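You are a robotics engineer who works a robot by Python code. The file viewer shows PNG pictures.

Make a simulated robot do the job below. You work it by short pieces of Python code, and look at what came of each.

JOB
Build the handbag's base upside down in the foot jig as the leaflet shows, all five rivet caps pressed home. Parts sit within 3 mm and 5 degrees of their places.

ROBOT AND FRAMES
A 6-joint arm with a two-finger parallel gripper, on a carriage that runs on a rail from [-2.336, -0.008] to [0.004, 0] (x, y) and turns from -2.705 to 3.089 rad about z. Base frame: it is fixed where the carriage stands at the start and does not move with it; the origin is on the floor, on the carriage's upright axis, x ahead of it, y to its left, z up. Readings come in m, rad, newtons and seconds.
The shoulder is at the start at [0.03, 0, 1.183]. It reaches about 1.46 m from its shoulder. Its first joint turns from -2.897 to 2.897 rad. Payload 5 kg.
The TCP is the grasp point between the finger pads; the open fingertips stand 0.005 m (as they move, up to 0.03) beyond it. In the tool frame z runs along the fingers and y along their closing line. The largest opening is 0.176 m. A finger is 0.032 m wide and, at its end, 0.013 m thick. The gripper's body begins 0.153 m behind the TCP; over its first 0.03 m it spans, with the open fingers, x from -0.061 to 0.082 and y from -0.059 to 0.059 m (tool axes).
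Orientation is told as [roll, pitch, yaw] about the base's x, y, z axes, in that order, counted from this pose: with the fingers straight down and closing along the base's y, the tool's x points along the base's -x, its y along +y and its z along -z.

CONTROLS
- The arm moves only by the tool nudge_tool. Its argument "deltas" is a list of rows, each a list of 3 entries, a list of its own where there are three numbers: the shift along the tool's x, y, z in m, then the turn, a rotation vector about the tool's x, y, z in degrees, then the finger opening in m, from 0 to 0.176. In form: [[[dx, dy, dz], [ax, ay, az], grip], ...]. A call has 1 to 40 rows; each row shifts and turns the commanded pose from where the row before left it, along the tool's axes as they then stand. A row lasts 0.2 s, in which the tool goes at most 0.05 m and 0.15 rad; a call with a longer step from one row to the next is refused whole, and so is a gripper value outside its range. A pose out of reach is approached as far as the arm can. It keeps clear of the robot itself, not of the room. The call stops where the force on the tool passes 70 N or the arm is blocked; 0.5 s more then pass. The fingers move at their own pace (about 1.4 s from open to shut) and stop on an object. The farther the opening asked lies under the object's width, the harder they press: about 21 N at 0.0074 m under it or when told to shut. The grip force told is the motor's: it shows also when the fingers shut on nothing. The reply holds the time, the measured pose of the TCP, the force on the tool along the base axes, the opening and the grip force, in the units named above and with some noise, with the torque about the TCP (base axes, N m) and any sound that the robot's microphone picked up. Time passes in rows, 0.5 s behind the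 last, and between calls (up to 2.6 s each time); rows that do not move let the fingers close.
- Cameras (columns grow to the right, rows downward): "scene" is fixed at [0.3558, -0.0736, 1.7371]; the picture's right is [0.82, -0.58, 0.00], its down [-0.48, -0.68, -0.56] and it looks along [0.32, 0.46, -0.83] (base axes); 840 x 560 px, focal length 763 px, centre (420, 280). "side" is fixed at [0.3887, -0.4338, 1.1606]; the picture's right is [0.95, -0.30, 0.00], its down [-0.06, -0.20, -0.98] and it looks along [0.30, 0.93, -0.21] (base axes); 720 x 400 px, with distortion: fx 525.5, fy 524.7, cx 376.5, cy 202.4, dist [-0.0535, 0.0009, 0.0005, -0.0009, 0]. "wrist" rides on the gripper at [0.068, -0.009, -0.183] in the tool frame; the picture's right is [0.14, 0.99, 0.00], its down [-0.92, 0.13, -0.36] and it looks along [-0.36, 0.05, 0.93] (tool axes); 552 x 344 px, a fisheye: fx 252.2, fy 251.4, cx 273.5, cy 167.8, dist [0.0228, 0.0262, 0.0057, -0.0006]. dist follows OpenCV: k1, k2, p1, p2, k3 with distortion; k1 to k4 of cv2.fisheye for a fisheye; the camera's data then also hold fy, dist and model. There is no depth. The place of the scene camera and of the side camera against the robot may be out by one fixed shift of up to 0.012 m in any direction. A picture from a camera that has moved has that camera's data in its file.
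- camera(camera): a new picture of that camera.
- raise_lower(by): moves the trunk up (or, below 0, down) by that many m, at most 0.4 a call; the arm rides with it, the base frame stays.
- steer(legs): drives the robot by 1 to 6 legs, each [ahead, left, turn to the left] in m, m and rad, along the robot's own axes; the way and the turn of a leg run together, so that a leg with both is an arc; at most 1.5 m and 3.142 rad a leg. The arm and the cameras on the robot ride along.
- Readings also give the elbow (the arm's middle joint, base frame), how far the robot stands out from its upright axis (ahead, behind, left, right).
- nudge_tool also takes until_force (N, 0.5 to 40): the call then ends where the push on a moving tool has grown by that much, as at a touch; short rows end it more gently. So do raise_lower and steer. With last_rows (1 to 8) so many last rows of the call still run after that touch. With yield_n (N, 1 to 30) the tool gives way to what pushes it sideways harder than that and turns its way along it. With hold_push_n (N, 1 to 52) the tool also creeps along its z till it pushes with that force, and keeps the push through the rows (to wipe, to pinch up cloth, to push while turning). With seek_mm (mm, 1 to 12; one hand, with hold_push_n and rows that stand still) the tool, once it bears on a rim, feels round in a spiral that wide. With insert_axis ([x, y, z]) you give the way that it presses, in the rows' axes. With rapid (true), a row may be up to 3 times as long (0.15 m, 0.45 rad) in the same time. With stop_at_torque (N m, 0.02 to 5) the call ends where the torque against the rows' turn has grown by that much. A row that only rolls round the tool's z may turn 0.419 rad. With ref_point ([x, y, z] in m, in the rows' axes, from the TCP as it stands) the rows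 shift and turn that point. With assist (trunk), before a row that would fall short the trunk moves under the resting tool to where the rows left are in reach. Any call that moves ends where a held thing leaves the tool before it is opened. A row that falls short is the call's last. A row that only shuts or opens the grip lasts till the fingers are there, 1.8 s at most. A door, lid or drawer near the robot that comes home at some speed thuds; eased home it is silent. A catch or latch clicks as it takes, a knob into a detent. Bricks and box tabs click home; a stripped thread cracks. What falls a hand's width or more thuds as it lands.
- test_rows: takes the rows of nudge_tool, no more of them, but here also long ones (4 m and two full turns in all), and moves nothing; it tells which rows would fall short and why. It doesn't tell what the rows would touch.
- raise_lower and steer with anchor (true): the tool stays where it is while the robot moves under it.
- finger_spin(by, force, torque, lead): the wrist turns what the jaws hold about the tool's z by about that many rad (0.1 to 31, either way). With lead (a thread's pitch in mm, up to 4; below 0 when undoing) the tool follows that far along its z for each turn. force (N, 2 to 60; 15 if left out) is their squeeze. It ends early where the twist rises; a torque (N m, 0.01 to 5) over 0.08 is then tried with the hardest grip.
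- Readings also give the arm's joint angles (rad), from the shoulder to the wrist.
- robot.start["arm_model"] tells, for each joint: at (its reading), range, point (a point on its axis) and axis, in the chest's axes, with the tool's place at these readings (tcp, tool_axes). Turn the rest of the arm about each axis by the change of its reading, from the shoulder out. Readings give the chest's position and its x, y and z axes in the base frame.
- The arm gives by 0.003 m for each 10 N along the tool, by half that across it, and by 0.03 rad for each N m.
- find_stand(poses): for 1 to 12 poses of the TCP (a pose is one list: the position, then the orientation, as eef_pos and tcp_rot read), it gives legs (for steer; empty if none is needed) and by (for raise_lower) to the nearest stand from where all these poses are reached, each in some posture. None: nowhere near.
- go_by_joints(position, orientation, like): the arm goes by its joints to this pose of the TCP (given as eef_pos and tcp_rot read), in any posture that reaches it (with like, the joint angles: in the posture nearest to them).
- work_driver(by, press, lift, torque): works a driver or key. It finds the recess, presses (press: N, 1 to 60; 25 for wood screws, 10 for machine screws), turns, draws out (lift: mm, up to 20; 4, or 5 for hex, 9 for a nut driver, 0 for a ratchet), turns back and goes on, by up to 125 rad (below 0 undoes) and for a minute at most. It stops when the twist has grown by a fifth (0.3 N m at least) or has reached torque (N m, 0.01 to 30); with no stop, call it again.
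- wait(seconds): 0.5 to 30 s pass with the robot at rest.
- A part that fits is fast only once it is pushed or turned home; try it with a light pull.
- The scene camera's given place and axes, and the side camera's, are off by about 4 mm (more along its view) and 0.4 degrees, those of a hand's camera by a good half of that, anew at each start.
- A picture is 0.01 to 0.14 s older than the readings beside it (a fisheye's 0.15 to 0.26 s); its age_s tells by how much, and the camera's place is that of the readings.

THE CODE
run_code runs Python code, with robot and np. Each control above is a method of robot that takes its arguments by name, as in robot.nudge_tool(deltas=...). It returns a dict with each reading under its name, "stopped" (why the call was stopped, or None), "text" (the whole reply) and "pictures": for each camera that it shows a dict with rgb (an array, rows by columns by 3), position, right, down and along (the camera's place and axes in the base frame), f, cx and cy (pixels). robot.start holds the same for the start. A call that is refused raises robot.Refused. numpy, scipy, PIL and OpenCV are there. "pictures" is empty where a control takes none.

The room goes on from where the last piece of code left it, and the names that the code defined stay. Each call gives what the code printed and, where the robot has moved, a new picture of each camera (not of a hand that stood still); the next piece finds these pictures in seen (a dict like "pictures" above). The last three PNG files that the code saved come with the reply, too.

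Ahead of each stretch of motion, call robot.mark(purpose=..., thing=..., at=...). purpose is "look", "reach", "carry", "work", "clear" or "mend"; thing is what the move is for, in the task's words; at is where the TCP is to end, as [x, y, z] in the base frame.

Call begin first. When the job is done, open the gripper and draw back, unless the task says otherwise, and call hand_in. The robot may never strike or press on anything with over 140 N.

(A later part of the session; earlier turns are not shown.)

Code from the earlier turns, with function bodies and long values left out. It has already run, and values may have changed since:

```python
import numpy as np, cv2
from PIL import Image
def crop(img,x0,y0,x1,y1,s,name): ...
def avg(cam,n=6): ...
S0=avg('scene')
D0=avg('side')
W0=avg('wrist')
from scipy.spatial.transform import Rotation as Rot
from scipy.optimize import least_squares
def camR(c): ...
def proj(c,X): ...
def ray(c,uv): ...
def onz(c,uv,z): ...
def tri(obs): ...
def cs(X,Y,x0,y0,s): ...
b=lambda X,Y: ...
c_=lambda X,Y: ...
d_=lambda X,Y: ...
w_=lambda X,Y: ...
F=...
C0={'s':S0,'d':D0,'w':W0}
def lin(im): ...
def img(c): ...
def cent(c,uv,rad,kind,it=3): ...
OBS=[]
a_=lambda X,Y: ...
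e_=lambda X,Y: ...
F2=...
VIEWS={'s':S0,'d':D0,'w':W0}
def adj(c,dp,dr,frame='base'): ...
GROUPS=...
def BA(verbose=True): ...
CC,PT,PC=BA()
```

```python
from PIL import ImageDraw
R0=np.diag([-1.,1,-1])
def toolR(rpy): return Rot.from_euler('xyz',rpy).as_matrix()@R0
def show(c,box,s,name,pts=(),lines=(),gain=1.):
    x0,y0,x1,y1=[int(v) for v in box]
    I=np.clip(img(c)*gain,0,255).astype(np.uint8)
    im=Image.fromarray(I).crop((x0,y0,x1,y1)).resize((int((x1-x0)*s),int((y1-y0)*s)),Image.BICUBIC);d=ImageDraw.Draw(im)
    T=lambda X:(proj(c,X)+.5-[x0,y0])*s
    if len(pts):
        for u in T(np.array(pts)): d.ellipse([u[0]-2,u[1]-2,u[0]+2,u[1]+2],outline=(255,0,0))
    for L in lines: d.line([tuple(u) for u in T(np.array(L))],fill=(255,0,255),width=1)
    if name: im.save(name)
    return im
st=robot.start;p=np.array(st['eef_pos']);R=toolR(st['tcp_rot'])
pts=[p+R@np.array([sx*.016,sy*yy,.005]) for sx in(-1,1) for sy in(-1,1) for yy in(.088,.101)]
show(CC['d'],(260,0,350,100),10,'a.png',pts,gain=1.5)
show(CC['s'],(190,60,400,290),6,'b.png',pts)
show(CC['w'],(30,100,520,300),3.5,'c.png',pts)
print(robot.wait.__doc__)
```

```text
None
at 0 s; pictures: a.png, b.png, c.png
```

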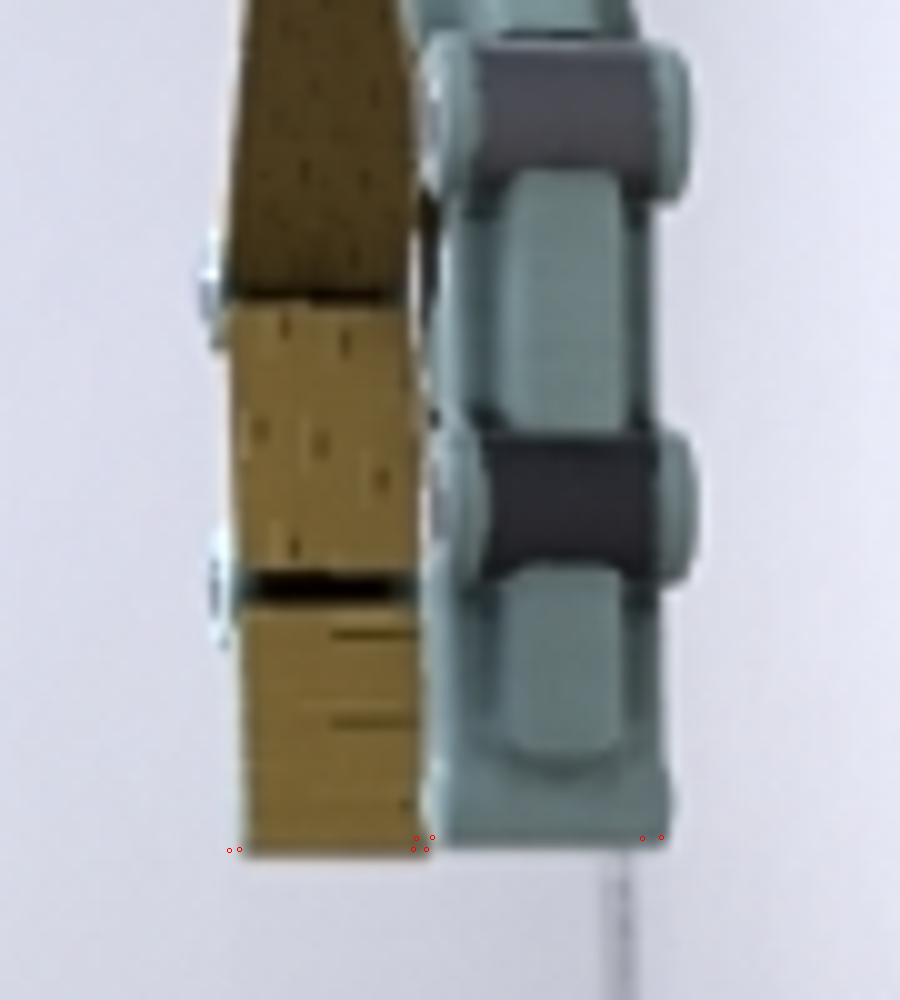

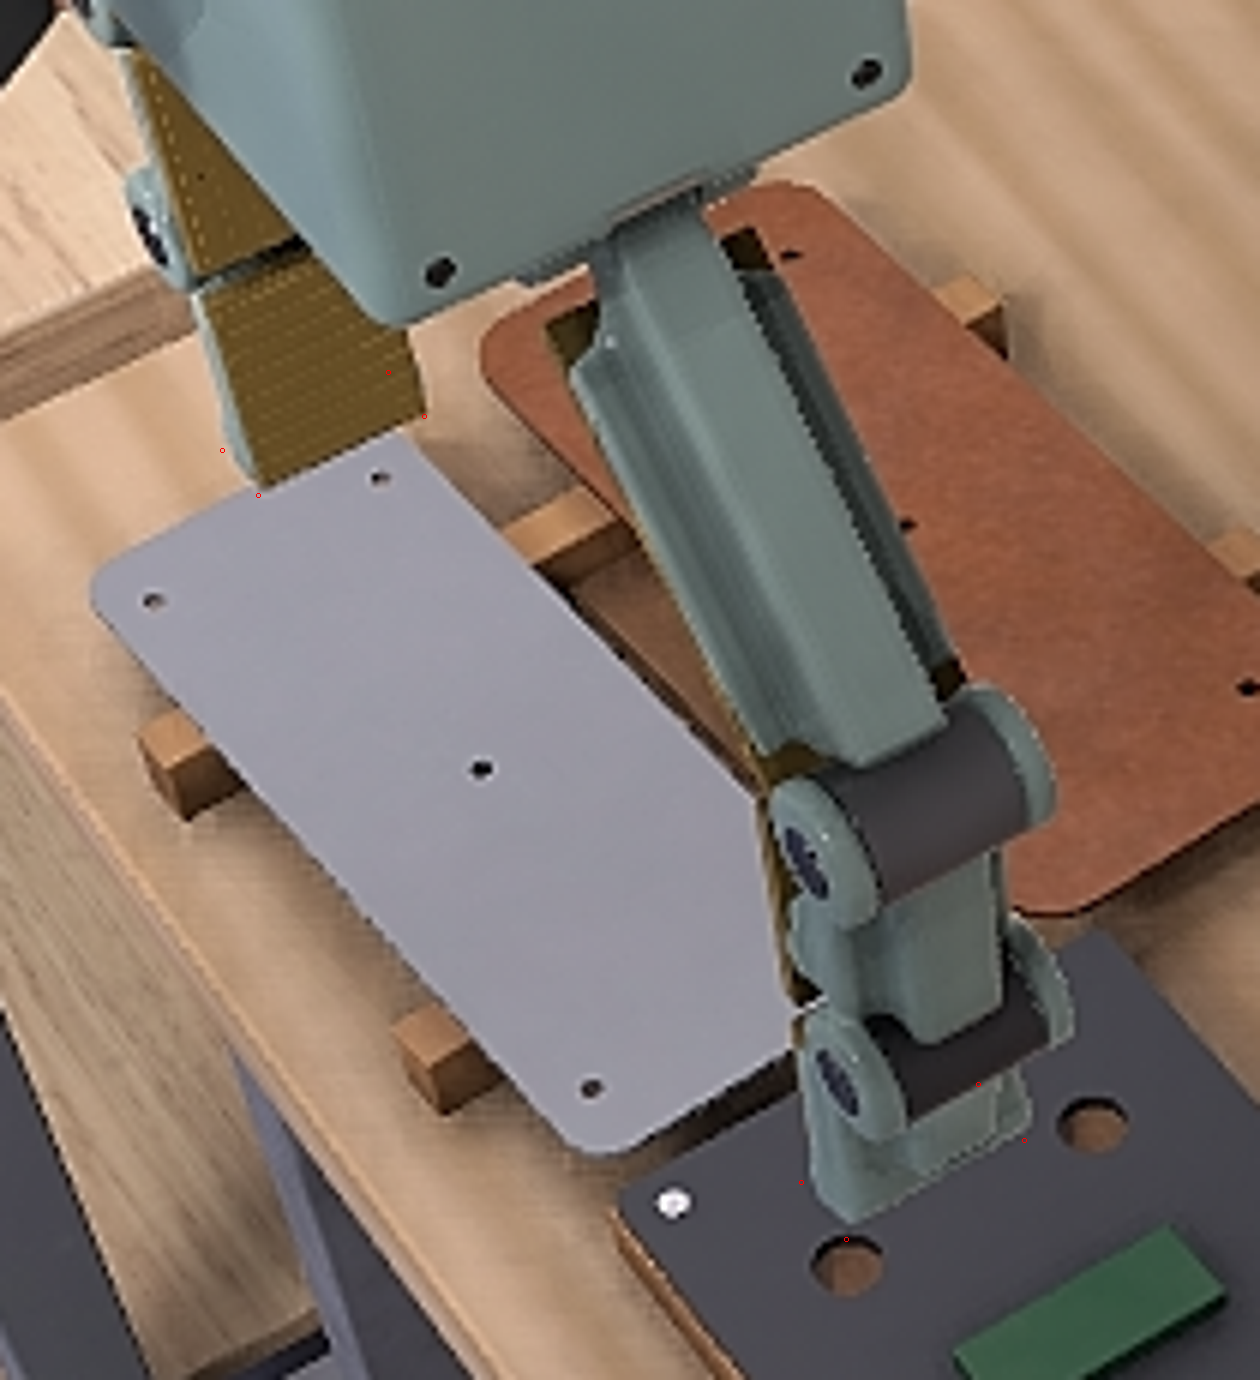

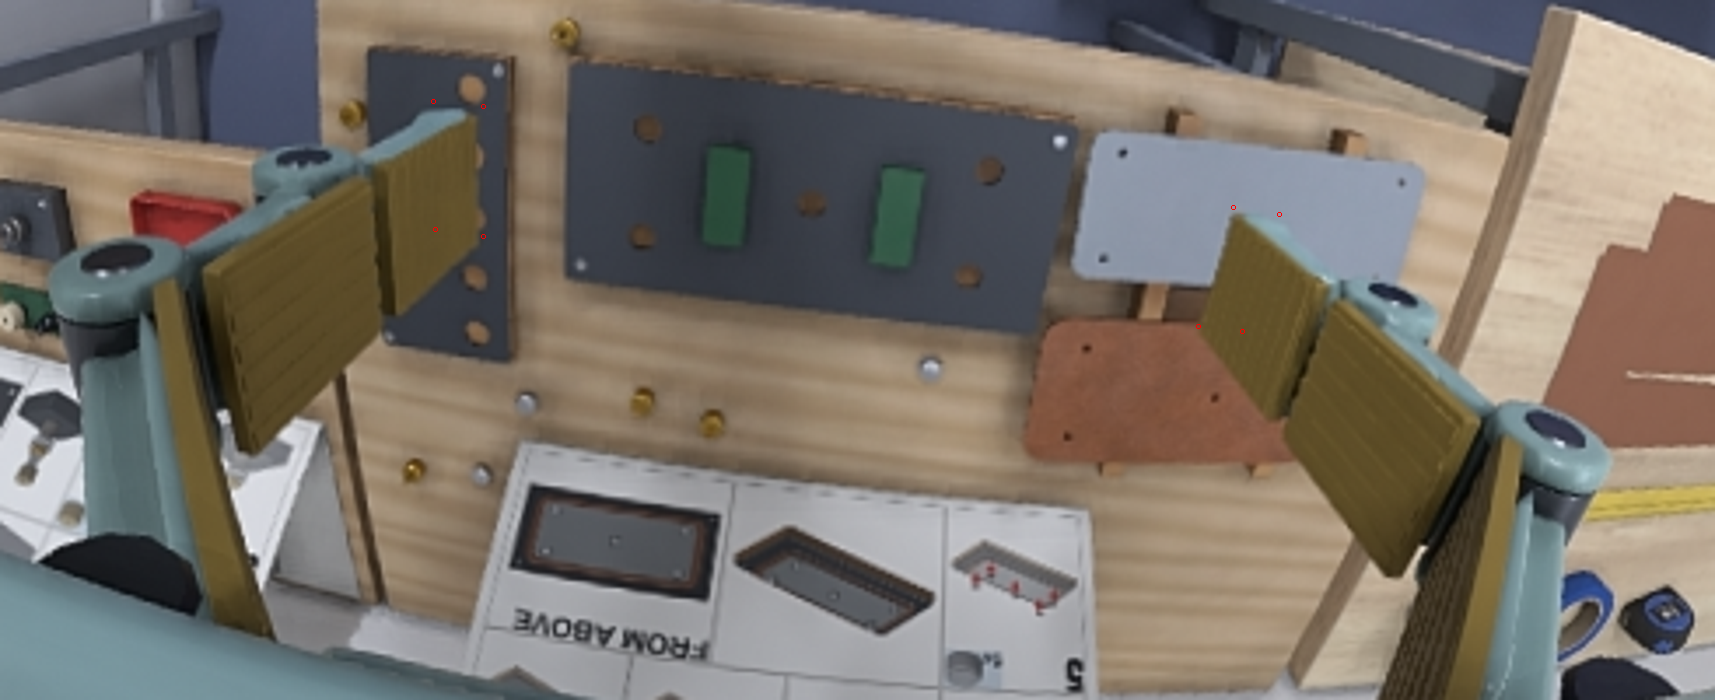

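```python
from scipy.spatial.transform import Slerp
ST={'last':robot.start,'grip':0.176}
def pose(r=None):
    r=r or ST['last'];return np.array(r['eef_pos'],float),toolR(r['tcp_rot'])
def Y(deg,roll=0,pitch=0): return toolR(np.radians([roll,pitch,deg]))
def plan(wps,v=0.042,blend=0.03,start=None,acc=0.014,vend=None):
    """wps: list of (pos,R or None,grip or None); grip is given from the start of that leg"""
    p0,Rs=start or pose();Pn=[p0]+[np.array(w[0],float) for w in wps];Rl=[Rs];G=[];g=ST['grip']
    for w in wps:
        Rl.append(w[1] if w[1] is not None else Rl[-1]); g=w[2] if len(w)>2 and w[2] is not None else g;G.append(g)
    n=len(wps);L=[np.linalg.norm(Pn[i+1]-Pn[i]) for i in range(n)]
    us=np.linspace(0,n,200*n+1);pts=[]
    for u in us:
        i=min(int(u),n-1);t=u-i;q=Pn[i]+(Pn[i+1]-Pn[i])*t
        for j in range(1,n):
            a=min(blend/max(L[j-1],1e-9),.5);b=min(blend/max(L[j],1e-9),.5)
            if j-a<u<j+b:
                A=Pn[j]+(Pn[j-1]-Pn[j])*a;B=Pn[j]+(Pn[j+1]-Pn[j])*b
                s=.5*(u-(j-a))/a if u<j else .5+.5*(u-j)/b;q=(1-s)**2*A+2*s*(1-s)*Pn[j]+s*s*B
        pts.append(q)
    pts=np.array(pts);sl=Slerp(np.arange(n+1),Rot.from_matrix(Rl));rs=sl(us)
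    ds=np.maximum(np.linalg.norm(np.diff(pts,axis=0),axis=1),(rs[:-1].inv()*rs[1:]).magnitude()*v/0.14)+1e-9
    S=np.r_[0,np.cumsum(ds)];T=S[-1];N=1
    while True:
        k=np.arange(N);st=np.minimum(np.minimum(acc*(k+1),(vend or acc*.6)+acc*(N-1-k)),v)
        if st.sum()>=T: break
        N+=1
    ss=np.cumsum(st)*T/st.sum();rows=[];pc,Rc=p0,Rs
    for s in ss:
        u=min(np.interp(s,S,us),n);q=np.array([np.interp(u,us,pts[:,k]) for k in range(3)]);Rn=sl([u]).as_matrix()[0]
        rows.append([(Rc.T@(q-pc)).tolist(),np.degrees(Rot.from_matrix(Rc.T@Rn).as_rotvec()).tolist(),float(G[min(int(u-1e-6),n-1)])]);pc,Rc=q,Rn
    return rows
def rep(r):
    print('t',r['clock'],'pos',r['eef_pos'],'rot',np.degrees(r['tcp_rot']).round(2),'F',r['wrist_force'],'T',r['ft_torque'],'gap',r['finger_gap'],'gf',r['grasp_force'],'stop',r['stopped'])
    ex=[l for l in r['text'].split('\n') if not l.startswith(('clock','eef_pos','tcp_rot','wrist_force','ft_torque','finger_gap','grasp_force','joint angles','elbow','trunk travel','robot x','stands out','chest'))]
    if ex: print('   ',ex)
def run(rows,**k):
    r=robot.nudge_tool(deltas=rows,**k);ST['last']=r;ST['grip']=rows[-1][2];rep(r);return r
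def go(wps,v=0.042,blend=0.03,acc=0.014,**k): return run(plan(wps,v,blend,acc=acc),**k)
rows=plan([((0.79,0.343,1.0),Y(0),0.036),((0.814,0.338,0.945),None)])
print(len(rows),robot.test_rows(deltas=rows)['text'])
robot.mark(purpose='reach',thing='first foot',at=[0.814,0.338,0.882])
r=run(rows);print(r.keys())
```

```text
12 every row is in reach
t 2.9 pos [0.8145, 0.3367, 0.943] rot [-0.11  0.17  0.06] F [-0.4, -0.6, -0.4] T [0.0, -0.01, -0.01] gap 0.0363 gf 0.0 stop None
    ["joints allow a turn about the tool's z of: [2.618, -3.316]"]
dict_keys(['stopped', 'text', 'clock', 'eef_pos', 'tcp_rot', 'wrist_force', 'ft_torque', 'finger_gap', 'grasp_force', 'joint angles', 'elbow', "joints allow a turn about the tool's z of", 'trunk travel left (down, up)', 'robot x, y, heading', 'stands out', 'chest position', 'chest axes', 'pictures'])
at 3 s; pictures: scene, wrist, side
```

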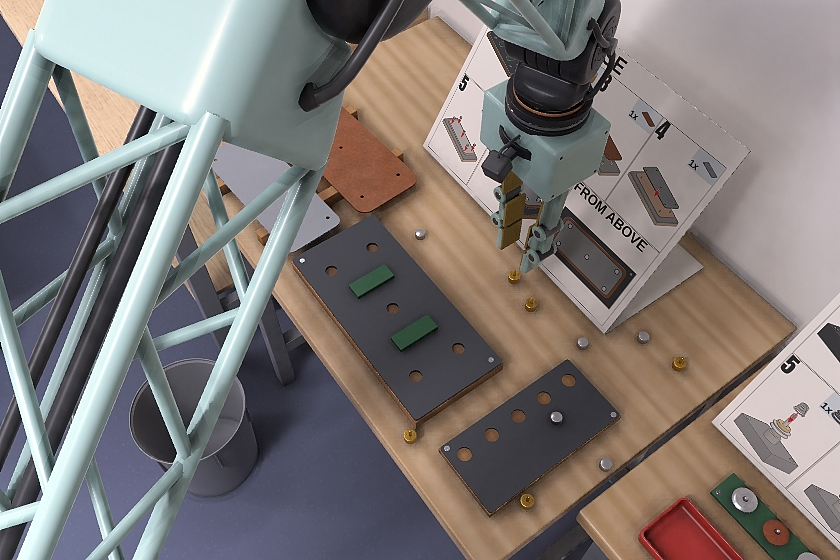

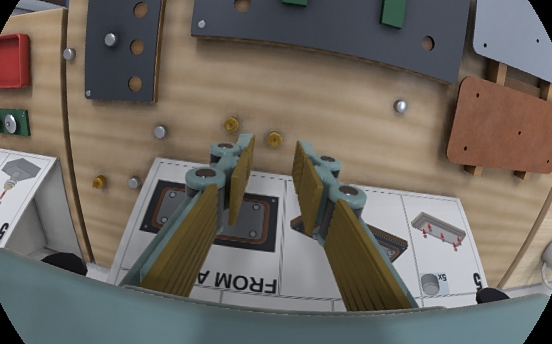

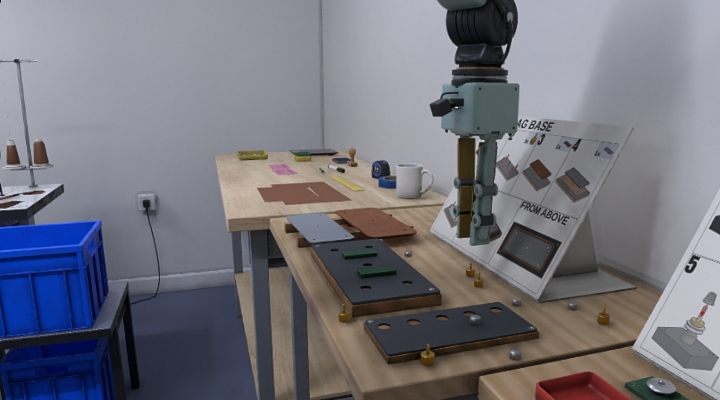

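```python
def snap(cam,n=5,verbose=False):
    ims=[];ps=[];cs_=[]
    for i in range(n):
        r=robot.camera(camera=cam); p=r['pictures'][cam]; ims.append(p['rgb'].astype(np.float32));cs_.append(p)
        if verbose: print({k:v for k,v in r.items() if k in('clock','eef_pos','tcp_rot')},p['position'],p['along'])
    q=dict(p); q['fl']=np.mean(ims,0);q['rgb']=np.clip(q['fl']+.5,0,255).astype(np.uint8)
    for k in('position','right','down','along'): q[k]=np.mean([c[k] for c in cs_],0)
    q['res']=r
    return q
W1=snap('wrist',5,True);S1=snap('scene');D1=snap('side')
print(W1['res']['text'])
def CW(c): return adj(c,PC[12:15],PC[15:18],'cam')
def CS(c): return adj(c,PC[0:3]+PC[18:21],PC[3:6])
def CD(c): return adj(c,PC[6:9]+PC[18:21],PC[9:12])
p,R=pose()
pts=[p+R@np.array([sx*.016,sy*.018,zz]) for sx in(-1,1) for sy in(-1,1) for zz in(.03,)]
show(CW(W1),(0,0,552,260),3.3,'a.png',list(PT.values())+pts)
show(CD(D1),(420,120,540,300),8,'b.png',pts,gain=1.4)
show(CS(S1),(470,170,580,320),9,'c.png',pts)
```

```text
{} [0.7492 0.3269 1.1272] [ 0.3549  0.0507 -0.9336]
{} [0.7492 0.3269 1.1272] [ 0.3549  0.0507 -0.9336]
{} [0.7492 0.3269 1.1272] [ 0.3549  0.0507 -0.9336]
{} [0.7492 0.3269 1.1272] [ 0.3549  0.0507 -0.9336]
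{} [0.7492 0.3269 1.1272] [ 0.3549  0.0507 -0.9336]
taken
at 3 s; pictures: a.png, b.png, c.png
```

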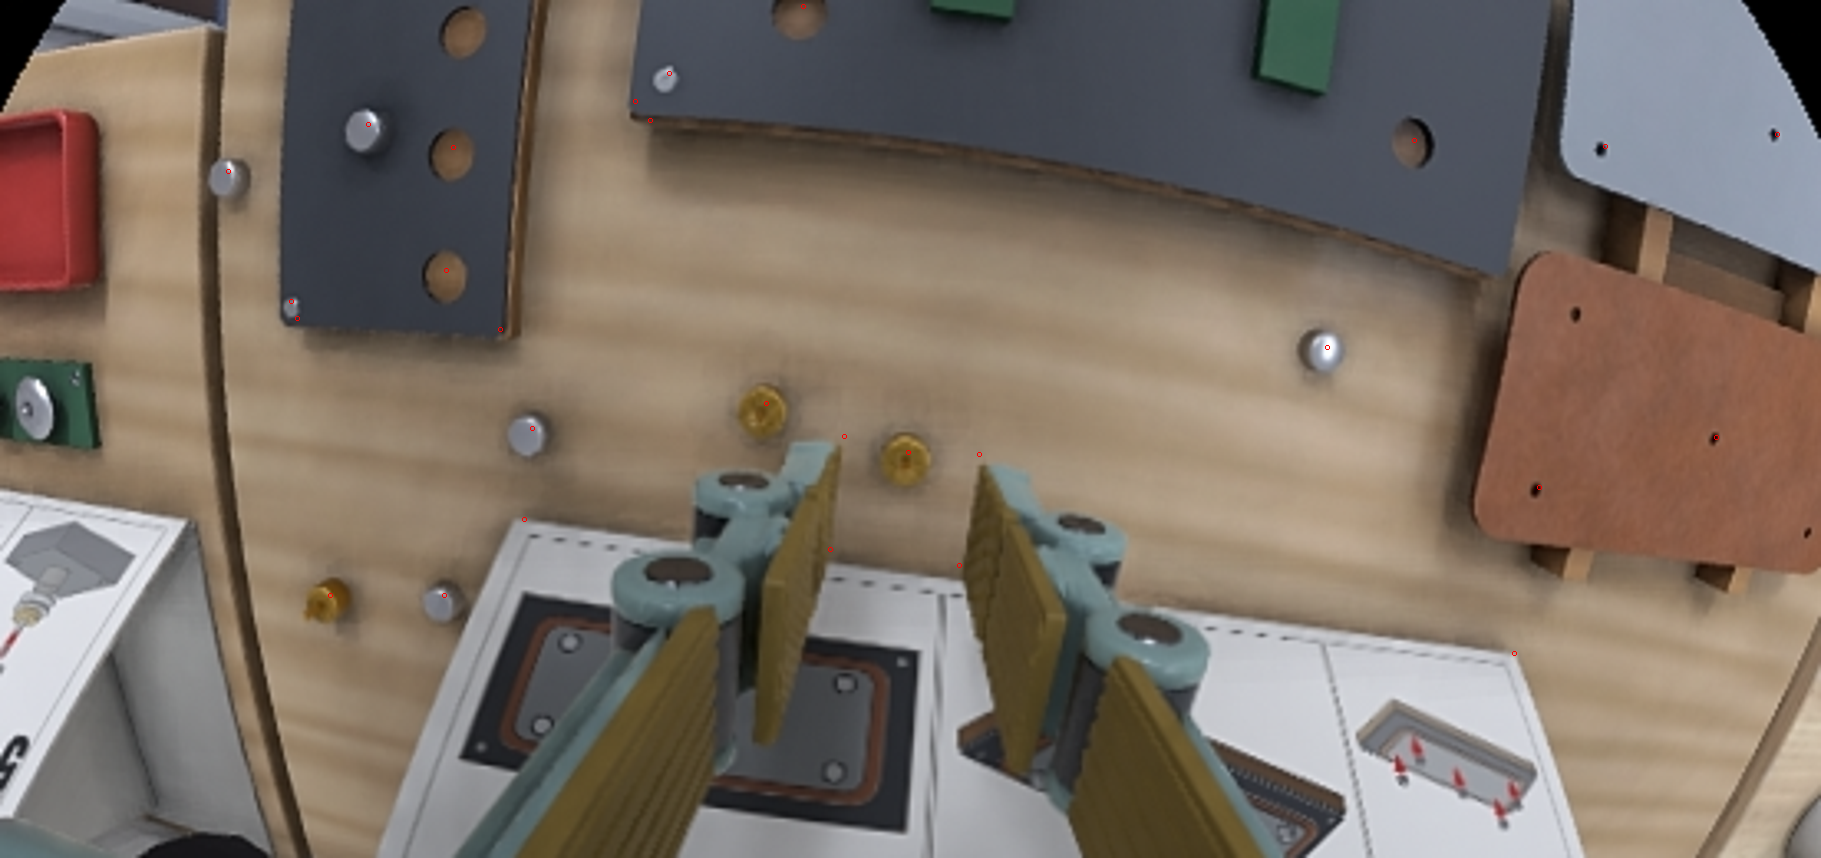

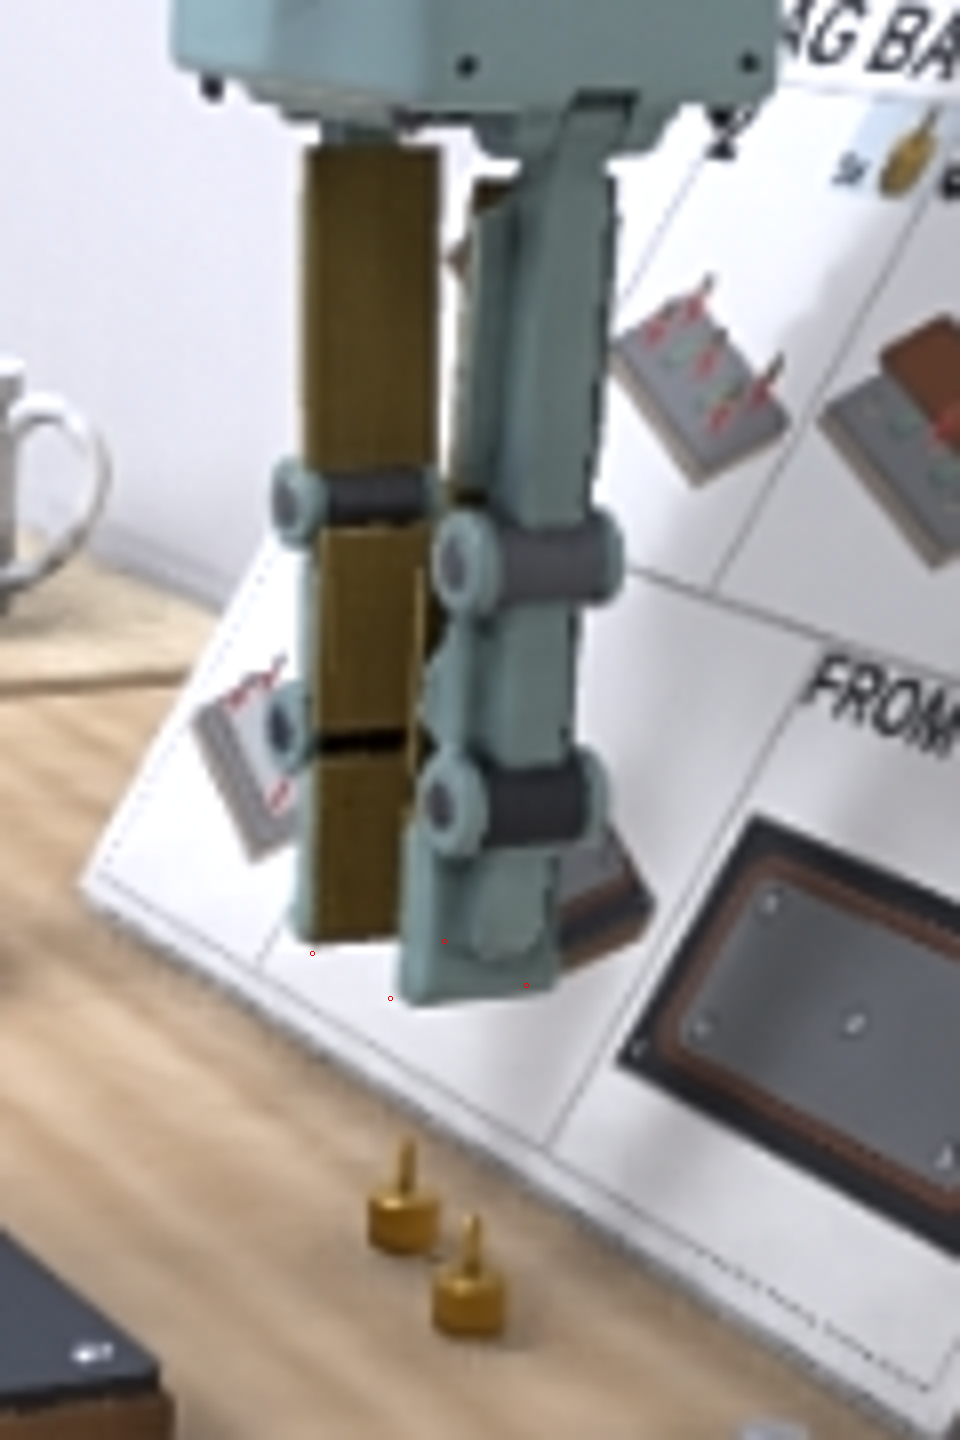

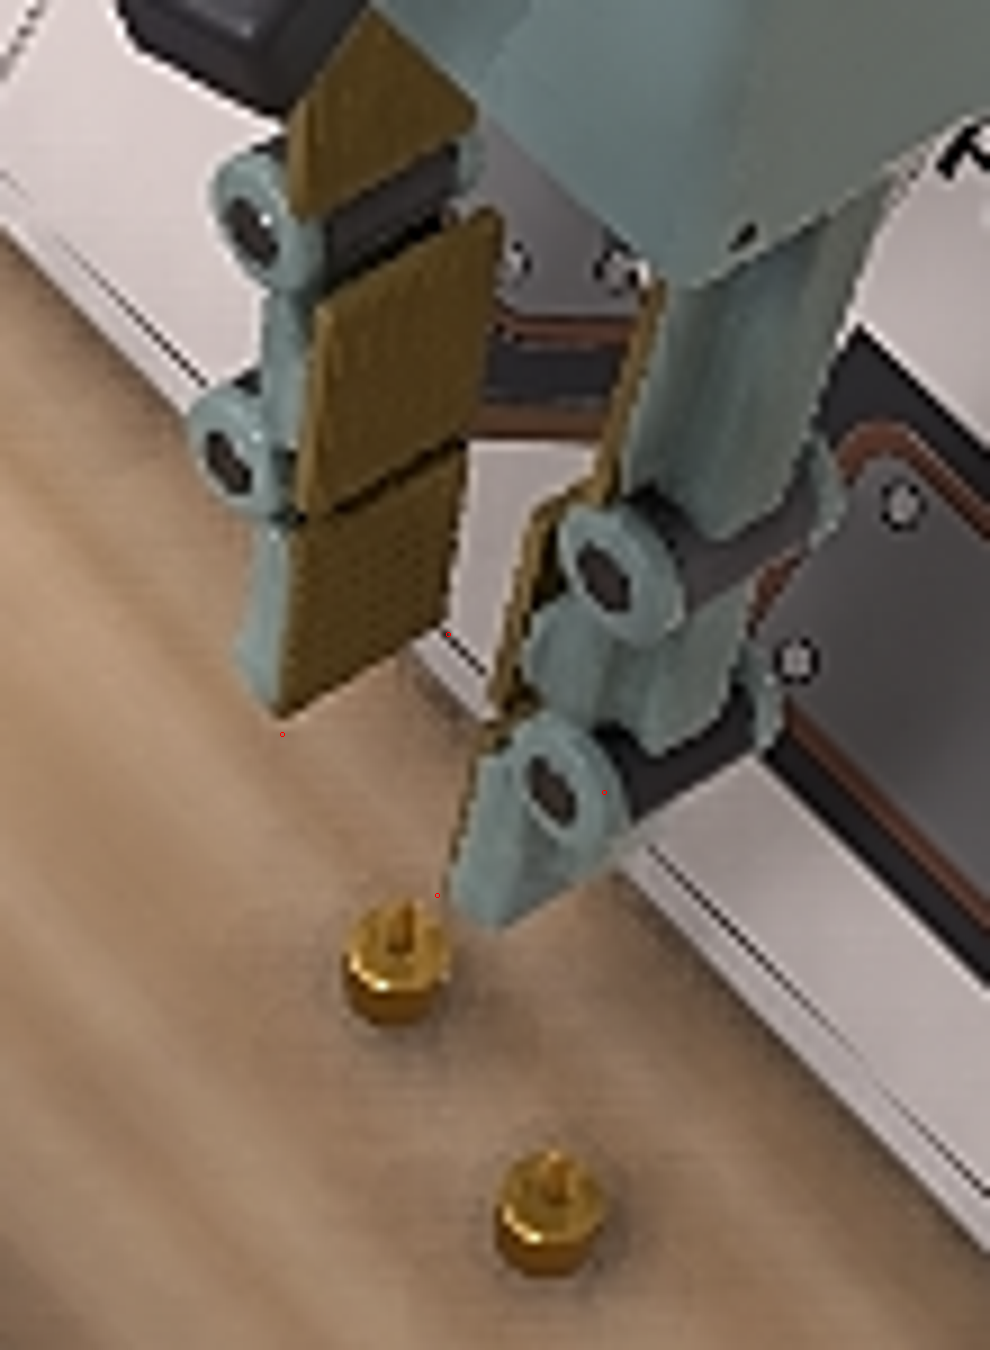

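```python
for i in range(2):
    r=robot.wait(seconds=0.5);rep(r);ST['last']=r
    c=robot.camera(camera='wrist')['pictures']['wrist'];p,R=pose(r)
    print(c['position'],c['along'],c['right'],(R.T@(c['position']-p)).round(4),(camR(c)@R).round(4).tolist(), r['joint angles'],r['chest position'])
p,R=pose(robot.start);print((R.T@(W0['position']-p)).round(4),(camR(W0)@R).round(4).tolist())
print(type(r['eef_pos']),r['eef_pos'],r['tcp_rot'])
```

```text
t 3.4 pos [0.815, 0.3372, 0.9426] rot [-0.06 -0.06  0.06] F [0.3, -0.2, -0.1] T [0.0, -0.05, 0.02] gap 0.0363 gf 0.0 stop None
    ['mean force: [-0.3, -0.3, -0.21]']
[0.7494 0.3267 1.1264] [ 0.3576  0.0509 -0.9324] [-0.1407  0.9901  0.    ] [ 0.0654 -0.0106 -0.1839] [[0.1397, 0.9902, -0.0012], [-0.9237, 0.1299, -0.3605], [-0.3568, 0.0514, 0.9328]] [-0.407, 0.817, 0.0, 1.587, -0.002, 0.738, 0.405] [-0.0001, -0.0008, 1.1821]
t 3.9 pos [0.8151, 0.3372, 0.9427] rot [-0.06 -0.06  0.06] F [0.2, 0.2, 0.0] T [0.01, 0.0, 0.04] gap 0.0363 gf 0.0 stop None
    ['mean force: [-0.13, 0.17, -0.13]']
[0.7494 0.3267 1.1264] [ 0.3578  0.051  -0.9324] [-1.407e-01  9.901e-01  1.000e-04] [ 0.0655 -0.0106 -0.1838] [[0.1397, 0.9902, -0.0012], [-0.9236, 0.1299, -0.3606], [-0.3569, 0.0515, 0.9327]] [-0.407, 0.817, 0.0, 1.587, -0.002, 0.738, 0.405] [-0.0001, -0.0008, 1.1821]
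[ 0.0664 -0.0108 -0.1822] [[0.1379, 0.9904, -0.0011], [-0.9232, 0.1281, -0.3623], [-0.3586, 0.051, 0.9321]]
<class 'list'> [0.8151, 0.3372, 0.9427] [-0.001, -0.001, 0.001]
at 4 s; pictures: scene, wrist, side
```

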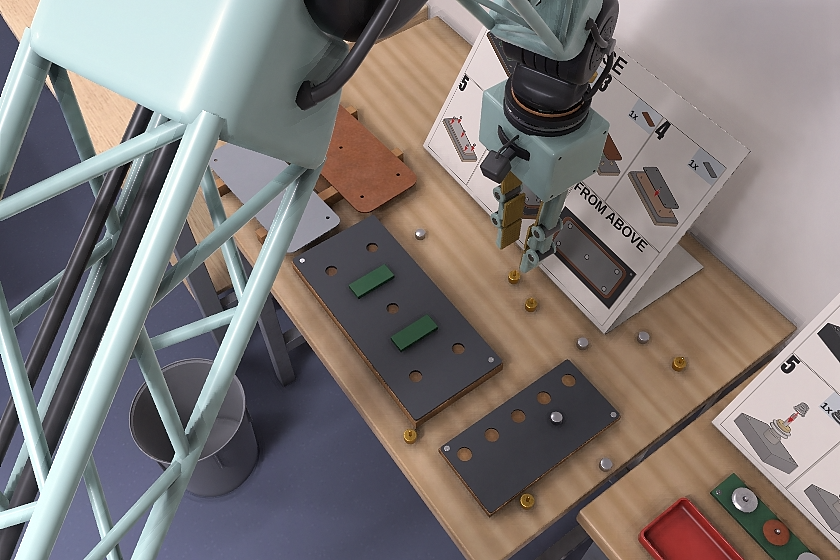

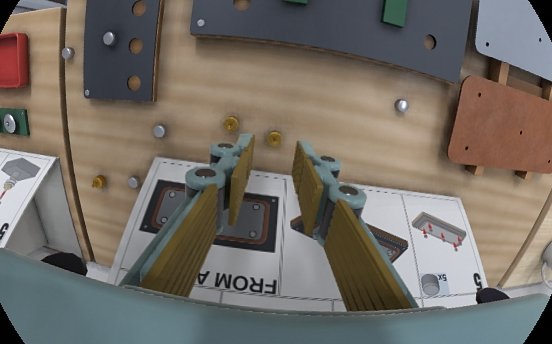

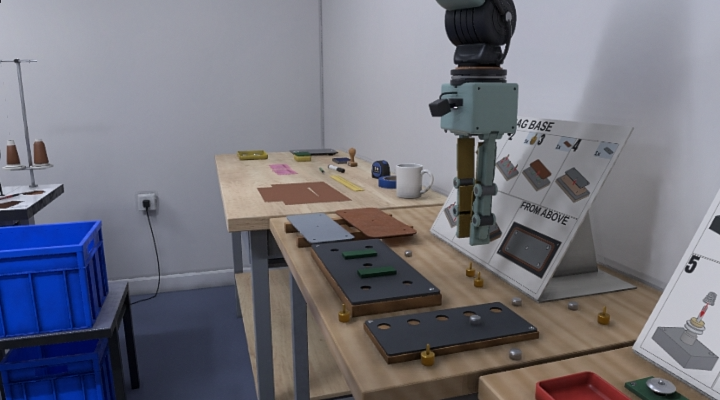

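```python
def cent2(c,uv,rad,score,it=3,lo=.2,hi=.8,pct=90):
    I=img(c); uv=np.array(uv,float); s=score(I); rad=np.array(rad,float)*np.ones(2)
    for i in range(it):
        R=int(rad.max()+4);x0=int(round(uv[0]));y0=int(round(uv[1]))
        if x0-R<0 or y0-R<0 or x0+R>=I.shape[1] or y0+R>=I.shape[0]: return None
        yy,xx=np.mgrid[y0-R:y0+R+1,x0-R:x0+R+1];p=s[y0-R:y0+R+1,x0-R:x0+R+1]
        d=np.hypot((xx-uv[0])/rad[0],(yy-uv[1])/rad[1]);d2=np.hypot((xx-uv[0])/(rad[0]+2),(yy-uv[1])/(rad[1]+2))
        bg=np.median(p[(d>1)&(d2<=1)]);m=d<=1
        top=np.median(p[d<.5]) if pct is None else np.percentile(p[m],pct)
        w=np.clip(((p-bg)/(top-bg+1e-9)-lo)/(hi-lo),0,1)*m
        if w.sum()<=0: return None
        uv=np.array([(w*xx).sum(),(w*yy).sum()])/w.sum()
    return uv
gold=lambda I:(I[...,0]+I[...,1]-2*I[...,2])/(I.sum(2)+20)
blue=lambda I:(I[...,2]-I[...,0])/(I.sum(2)+20)
def scale(c,X): return c['f']/np.linalg.norm(X-c['position'])
def detect(c,n,X):
    uv=proj(c,X)[0];s=scale(c,X)
    if n.startswith(('js','ts')): return cent(c,uv,s*.0045+1.5,'bright'),.3
    if n in('jFL','jFR','jC','jNL','jNR','t1','t2','t3','t4','t5'): return cent(c,uv,s*.0095+2,'brown'),.2
    if n[0] in 'gl': return cent(c,uv,s*.0025+2,'dark'),.25
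    if n=='cap4': return cent(c,uv,s*.008+2,'bright'),.8
    if n.startswith('cap'): return cent2(c,uv,s*.008+2.5,blue,pct=None),.3
    if n[0]=='f': return cent2(c,uv,s*.009+2.5,gold,pct=None),.4
def addview(key,c,names):
    VIEWS[key]=c;cc=CW(c)
    OBS[:]=[o for o in OBS if o[0]!=key]
    for n in names:
        u,sg=detect(cc,n,PT[n])
        if u is None: print(n,'none',end=' ');continue
        print(n,(u-proj(cc,PT[n])[0]).round(1),end=' ');OBS.append([key,n,u,sg])
    print()
for n,X in dict(t2=PT['t1']*2/3+PT['t4']/3,t3=PT['t1']/3+PT['t4']*2/3).items():
    PT[n]=X
    for k in 'sd':
        u=cent(CC[k],proj(CC[k],X)[0],{'s':9,'d':(9,5)}[k],'brown');OBS.append([k,n,u,.2])
GROUPS[2]=['t1','t2','t3','t4','t5']
PT['lNL']=onz(CC['w'],np.array(w_(1152,597))-.5,.874)[0];OBS.append(['w','lNL',cent(W0,np.array(w_(1152,597))-.5,3,'dark'),.25]);GROUPS[5].append('lNL')
for o in OBS:
    if o[1] in('cap1','cap2','cap3','cap5') and (o[0]!='d' or o[1]!='cap5'):
        u,sg=detect(CC[o[0]],o[1],PT[o[1]]);print(o[0],o[1],(u-o[2]).round(1),end=' ');o[2]=u;o[3]=.35
    if o[1][0]=='f' and o[0] in 'sw':
        u,sg=detect(CC[o[0]],o[1],PT[o[1]]);print(o[0],o[1],(u-o[2]).round(1),end=' ');o[2]=u;o[3]=.6
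print()
W1=snap('wrist')
addview('w1',W1,['jFR','js2','t3','t4','t5','gNR','gC','lNR','lNL','lC','cap1','cap2','cap3','f1','f2'])
CC,PT,PC=BA();print((PC[21:]*1e3).round(2))
def resid(keys=None):
    for k in keys or VIEWS:
        print(k,' '.join('%s(%.1f,%.1f)'%(o[1],*(o[2]-proj(CC[k],PT[o[1]])[0])) for o in OBS if o[0]==k and o[1] in PT))
resid()
```

```text
s cap1 [-0.1 -1. ] d cap1 [-0.3 -0.9] w cap1 [0.1 0.2] s cap2 [ 0.3 -0.8] d cap2 [-0.1 -1.2] w cap2 [0.  0.4] s cap3 [ 0.3 -1. ] d cap3 [-0.1 -1.5] w cap3 [-0.3  0.4] s cap5 [ 0.5 -0.7] s f1 [-0.2 -0.7] w f1 [-0.1  0.4] s f2 [-0.  -0.6] w f2 [0.1 0.2] s f3 [-0.3 -0.1] w f3 [0.1 0. ] s f4 [ 0.4 -0.3] w f4 [0.3 0.2] s f5 [-0.3  0.2] w f5 [-0.   0.1] 
jFR [-0.3  1.1] js2 [-2.1  1.6] t3 none t4 [-1.1  2.4] t5 [-0.9  2.1] gNR [0.1 0.7] gC [ 0.4 -0.2] lNR [-0.5  1.1] lNL [0.2 1.2] lC [0.1 0.7] cap1 [0.5 1.3] cap2 [-1.8  2.1] cap3 [-1.4  2.6] f1 [-1.   2.7] f2 [-1.4  2.6] 
cost 31.921490504679657 161
cam mm/mrad [ 1.   3.3  2.3 -5.   2.6  3.9  1.  -4.1 -0.  -0.8  1.9  0.2  0.2 -0.6
  0.4 -1.4 -1.  -0.5  6.6 -1.8  7.7]
sd [2.9 3.2 3.  2.7 2.3 2.  2.9 3.2 2.9 1.6 2.2 1.6 1.9 2.  2.  1.5 1.4 2.2
 3.6 3.6 3.5]
LBf [0.864  0.6197 0.8518] [2.8 3.  3.1]
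LBn [0.8623 0.1979 0.8501] [2.4 2.3 2.6]
LFt [1.052  0.196  0.8496] [3.  2.6 2.8]
LTn [1.0109 0.1967 1.1144] [2.7 2.4 2.4]
cap1 [0.7555 0.4777 0.856 ] [2.1 2.1 2.1]
cap2 [0.8257 0.2031 0.856 ] [2.1 2.1 2.1]
cap3 [0.8981 0.1628 0.8561] [2.1 2.1 2.1]
cap4 [0.7214 0.1395 0.8674] [2.3 2.3 2.4]
cap5 [0.7355 0.0622 0.8559] [2.1 2.1 2.1]
f1 [0.8183 0.3371 0.8558] [2.1 2.1 2.1]
f2 [0.8078 0.2878 0.8558] [2.1 2.1 2.1]
f3 [0.9062 0.1063 0.8558] [2.3 2.2 2.1]
f4 [0.5634 0.2285 0.8558] [2.1 2.2 2.1]
f5 [0.628  0.0825 0.8558] [2.1 2.2 2.1]
gC [0.6146 0.6649 0.8736] [2.2 2.2 2.1]
gFL [0.574  0.7638 0.8736] [2.3 2.3 2.1]
gFR [0.6418 0.7679 0.8736] [2.4 2.3 2.1]
gNL [0.5871 0.5632 0.8736] [2.2 2.1 2.1]
gNR [0.6549 0.5674 0.8736] [2.2 2.1 2.1]
jC [0.6452 0.3857 0.8702] [2.1 2.1 2.1]
jFL [0.6105 0.4857 0.8702] [2.1 2.1 2.1]
jFR [0.679  0.4862 0.8703] [2.1 2.1 2.1]
jNL [0.6117 0.2856 0.8702] [2.1 2.1 2.1]
jNR [0.68   0.2857 0.8702] [2.1 2.1 2.1]
jbNR [0.7166 0.237  0.8502] [2.3 2.5 2.7]
jcNL [0.578  0.2372 0.872 ] [2.2 2.3 2.1]
jcNR [0.7136 0.2383 0.872 ] [2.2 2.2 2.1]
js1 [0.5862 0.5243 0.872 ] [2.1 2.2 2.1]
js2 [0.7042 0.2479 0.8721] [2.1 2.1 2.1]
lC [0.7447 0.6735 0.8742] [2.2 2.2 2.1]
lNL [0.7171 0.5717 0.8742] [2.2 2.1 2.1]
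lNR [0.7851 0.5758 0.8742] [2.2 2.1 2.1]
t1 [0.6023 0.17   0.8605] [2.1 2.1 2.1]
t2 [0.6447 0.1701 0.8605] [2.1 2.1 2.1]
t3 [0.6867 0.1705 0.8605] [2.1 2.1 2.1]
t4 [0.729  0.1707 0.8604] [2.1 2.1 2.1]
t5 [0.771  0.1709 0.8605] [2.1 2.1 2.1]
tbNR [0.7925 0.0962 0.8507] [2.4 2.4 2.6]
tcFR [0.79   0.1936 0.8621] [2.3 2.2 2.1]
tcNL [0.5837 0.0966 0.8621] [2.2 2.3 2.1]
ts1 [0.5888 0.1882 0.8621] [2.1 2.1 2.1]
ts2 [0.7843 0.1028 0.8621] [2.1 2.1 2.1]
[-0.02  0.05 -0.02 -0.24  0.03 -0.39  0.03 -0.06  0.02  0.2  -0.06  0.37]
s jFL(0.1,0.0) jFR(0.1,0.1) jC(0.1,0.0) jNL(0.0,0.1) jNR(0.0,0.1) js1(0.0,-0.1) js2(-0.1,-0.2) t1(0.0,0.1) t4(-0.1,0.0) t5(-0.0,0.0) ts1(0.1,-0.1) ts2(-0.1,0.0) gNL(-0.1,-0.0) gC(-0.1,-0.2) gFL(-0.1,-0.0) gFR(-0.0,0.0) lNR(-0.0,0.1) lC(0.1,0.1) cap1(0.3,-0.3) cap2(0.2,-0.2) cap3(0.2,-0.0) cap4(-0.0,0.0) cap5(0.1,-0.2) f1(-0.3,-0.0) f2(-0.4,-0.2) f3(0.1,-0.1) f4(-0.1,-0.1) f5(-0.2,-0.4) LBn(0.1,-0.4) LBf(-0.3,0.2) LTn(-0.2,0.0) LFt(-0.2,0.0) jcNL(0.1,-0.4) jcNR(0.4,-0.1) jbNR(0.0,-0.0) tcNL(-0.2,0.1) tcFR(-0.2,-0.1) tbNR(0.2,-0.1) t2(-0.1,0.0) t3(-0.0,0.0)
d jFL(-0.2,-1.1) jFR(-0.3,-0.7) jC(-0.1,-1.0) jNL(0.1,-1.0) jNR(-0.1,-1.2) js1(-0.2,0.2) js2(0.1,-0.1) t1(-0.0,-0.1) t4(-0.0,-0.6) t5(0.1,-0.0) ts1(-0.1,-0.1) ts2(0.2,-0.2) gNL(0.1,-0.0) gNR(-0.0,-0.2) gC(0.2,0.3) gFR(0.3,0.2) lNR(-0.0,0.0) lC(0.0,-0.0) cap1(-0.1,0.2) cap2(-0.1,0.1) cap3(-0.5,-0.1) cap4(0.0,-0.0) cap5(-0.4,1.9) f1(-0.5,0.0) f2(-0.4,0.2) f3(-0.2,-0.2) f4(-0.2,0.3) f5(-0.1,0.8) LBn(-0.4,0.4) LBf(0.3,-0.0) LTn(0.3,-0.1) LFt(0.2,-0.1) jcNL(-0.1,1.7) jcNR(-0.3,0.3) jbNR(-0.1,0.0) tcNL(0.1,1.0) tcFR(0.7,0.0) tbNR(-0.3,0.1) t2(0.1,-0.0) t3(0.0,-0.0)
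w jFL(0.1,-0.1) jFR(-0.0,-0.0) jC(0.1,-0.1) jNL(0.2,0.1) jNR(0.1,0.1) js1(-0.1,0.1) js2(0.1,-0.1) t1(0.0,0.1) t4(-0.1,-0.2) t5(-0.1,-0.0) ts1(-0.1,-0.0) ts2(-0.3,-0.1) gNL(-0.1,-0.0) gNR(-0.1,-0.1) gFL(-0.1,0.1) lNR(0.1,0.1) lC(0.1,0.1) cap1(-0.3,-0.5) cap2(0.0,-0.0) cap3(-0.1,0.1) f1(-0.2,0.1) f2(0.1,0.2) f3(-0.2,-0.1) f4(-0.2,0.3) f5(-0.4,0.1) LBn(-0.6,0.3) LBf(0.0,0.2) jcNL(0.3,-0.2) jcNR(0.2,-0.1) tcNL(0.8,0.6) tcFR(0.2,-0.8) lNL(-0.0,0.1)
w1 jFR(0.1,0.0) js2(-0.2,-0.1) t4(0.0,0.1) t5(0.1,-0.0) gNR(-0.0,0.1) gC(-0.0,-0.1) lNR(-0.1,0.0) lNL(0.0,-0.0) lC(0.0,-0.1) cap1(0.1,-0.0) cap2(-0.0,-0.1) cap3(-0.1,0.1) f1(-0.1,0.1) f2(-0.2,0.1)
at 4 s; pictures: none, as the robot has not moved
```

```python
S1=snap('scene');D1=snap('side')
def grid(c,box,s,name,gain=1.,step=10):
    im=show(c,box,s,None,gain=gain);d=ImageDraw.Draw(im);x0,y0,x1,y1=box
    for x in range((x0//step+1)*step,x1,step): d.line([((x+.5-x0)*s,0),((x+.5-x0)*s,10)],fill=(255,0,0));d.text(((x+.5-x0)*s+2,10),str(x),fill=(255,0,0))
    for y in range((y0//step+1)*step,y1,step): d.line([(0,(y+.5-y0)*s),(10,(y+.5-y0)*s)],fill=(255,0,0));d.text((12,(y+.5-y0)*s-5),str(y),fill=(255,0,0))
    im.save(name)
grid(W1,(180,110,370,235),9,'a.png',gain=1.3)
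grid(S1,(485,180,570,285),12,'b.png',gain=1.3)
grid(D1,(445,170,505,255),14,'c.png',gain=1.4)
```

```text
at 4 s; pictures: a.png, b.png, c.png
```

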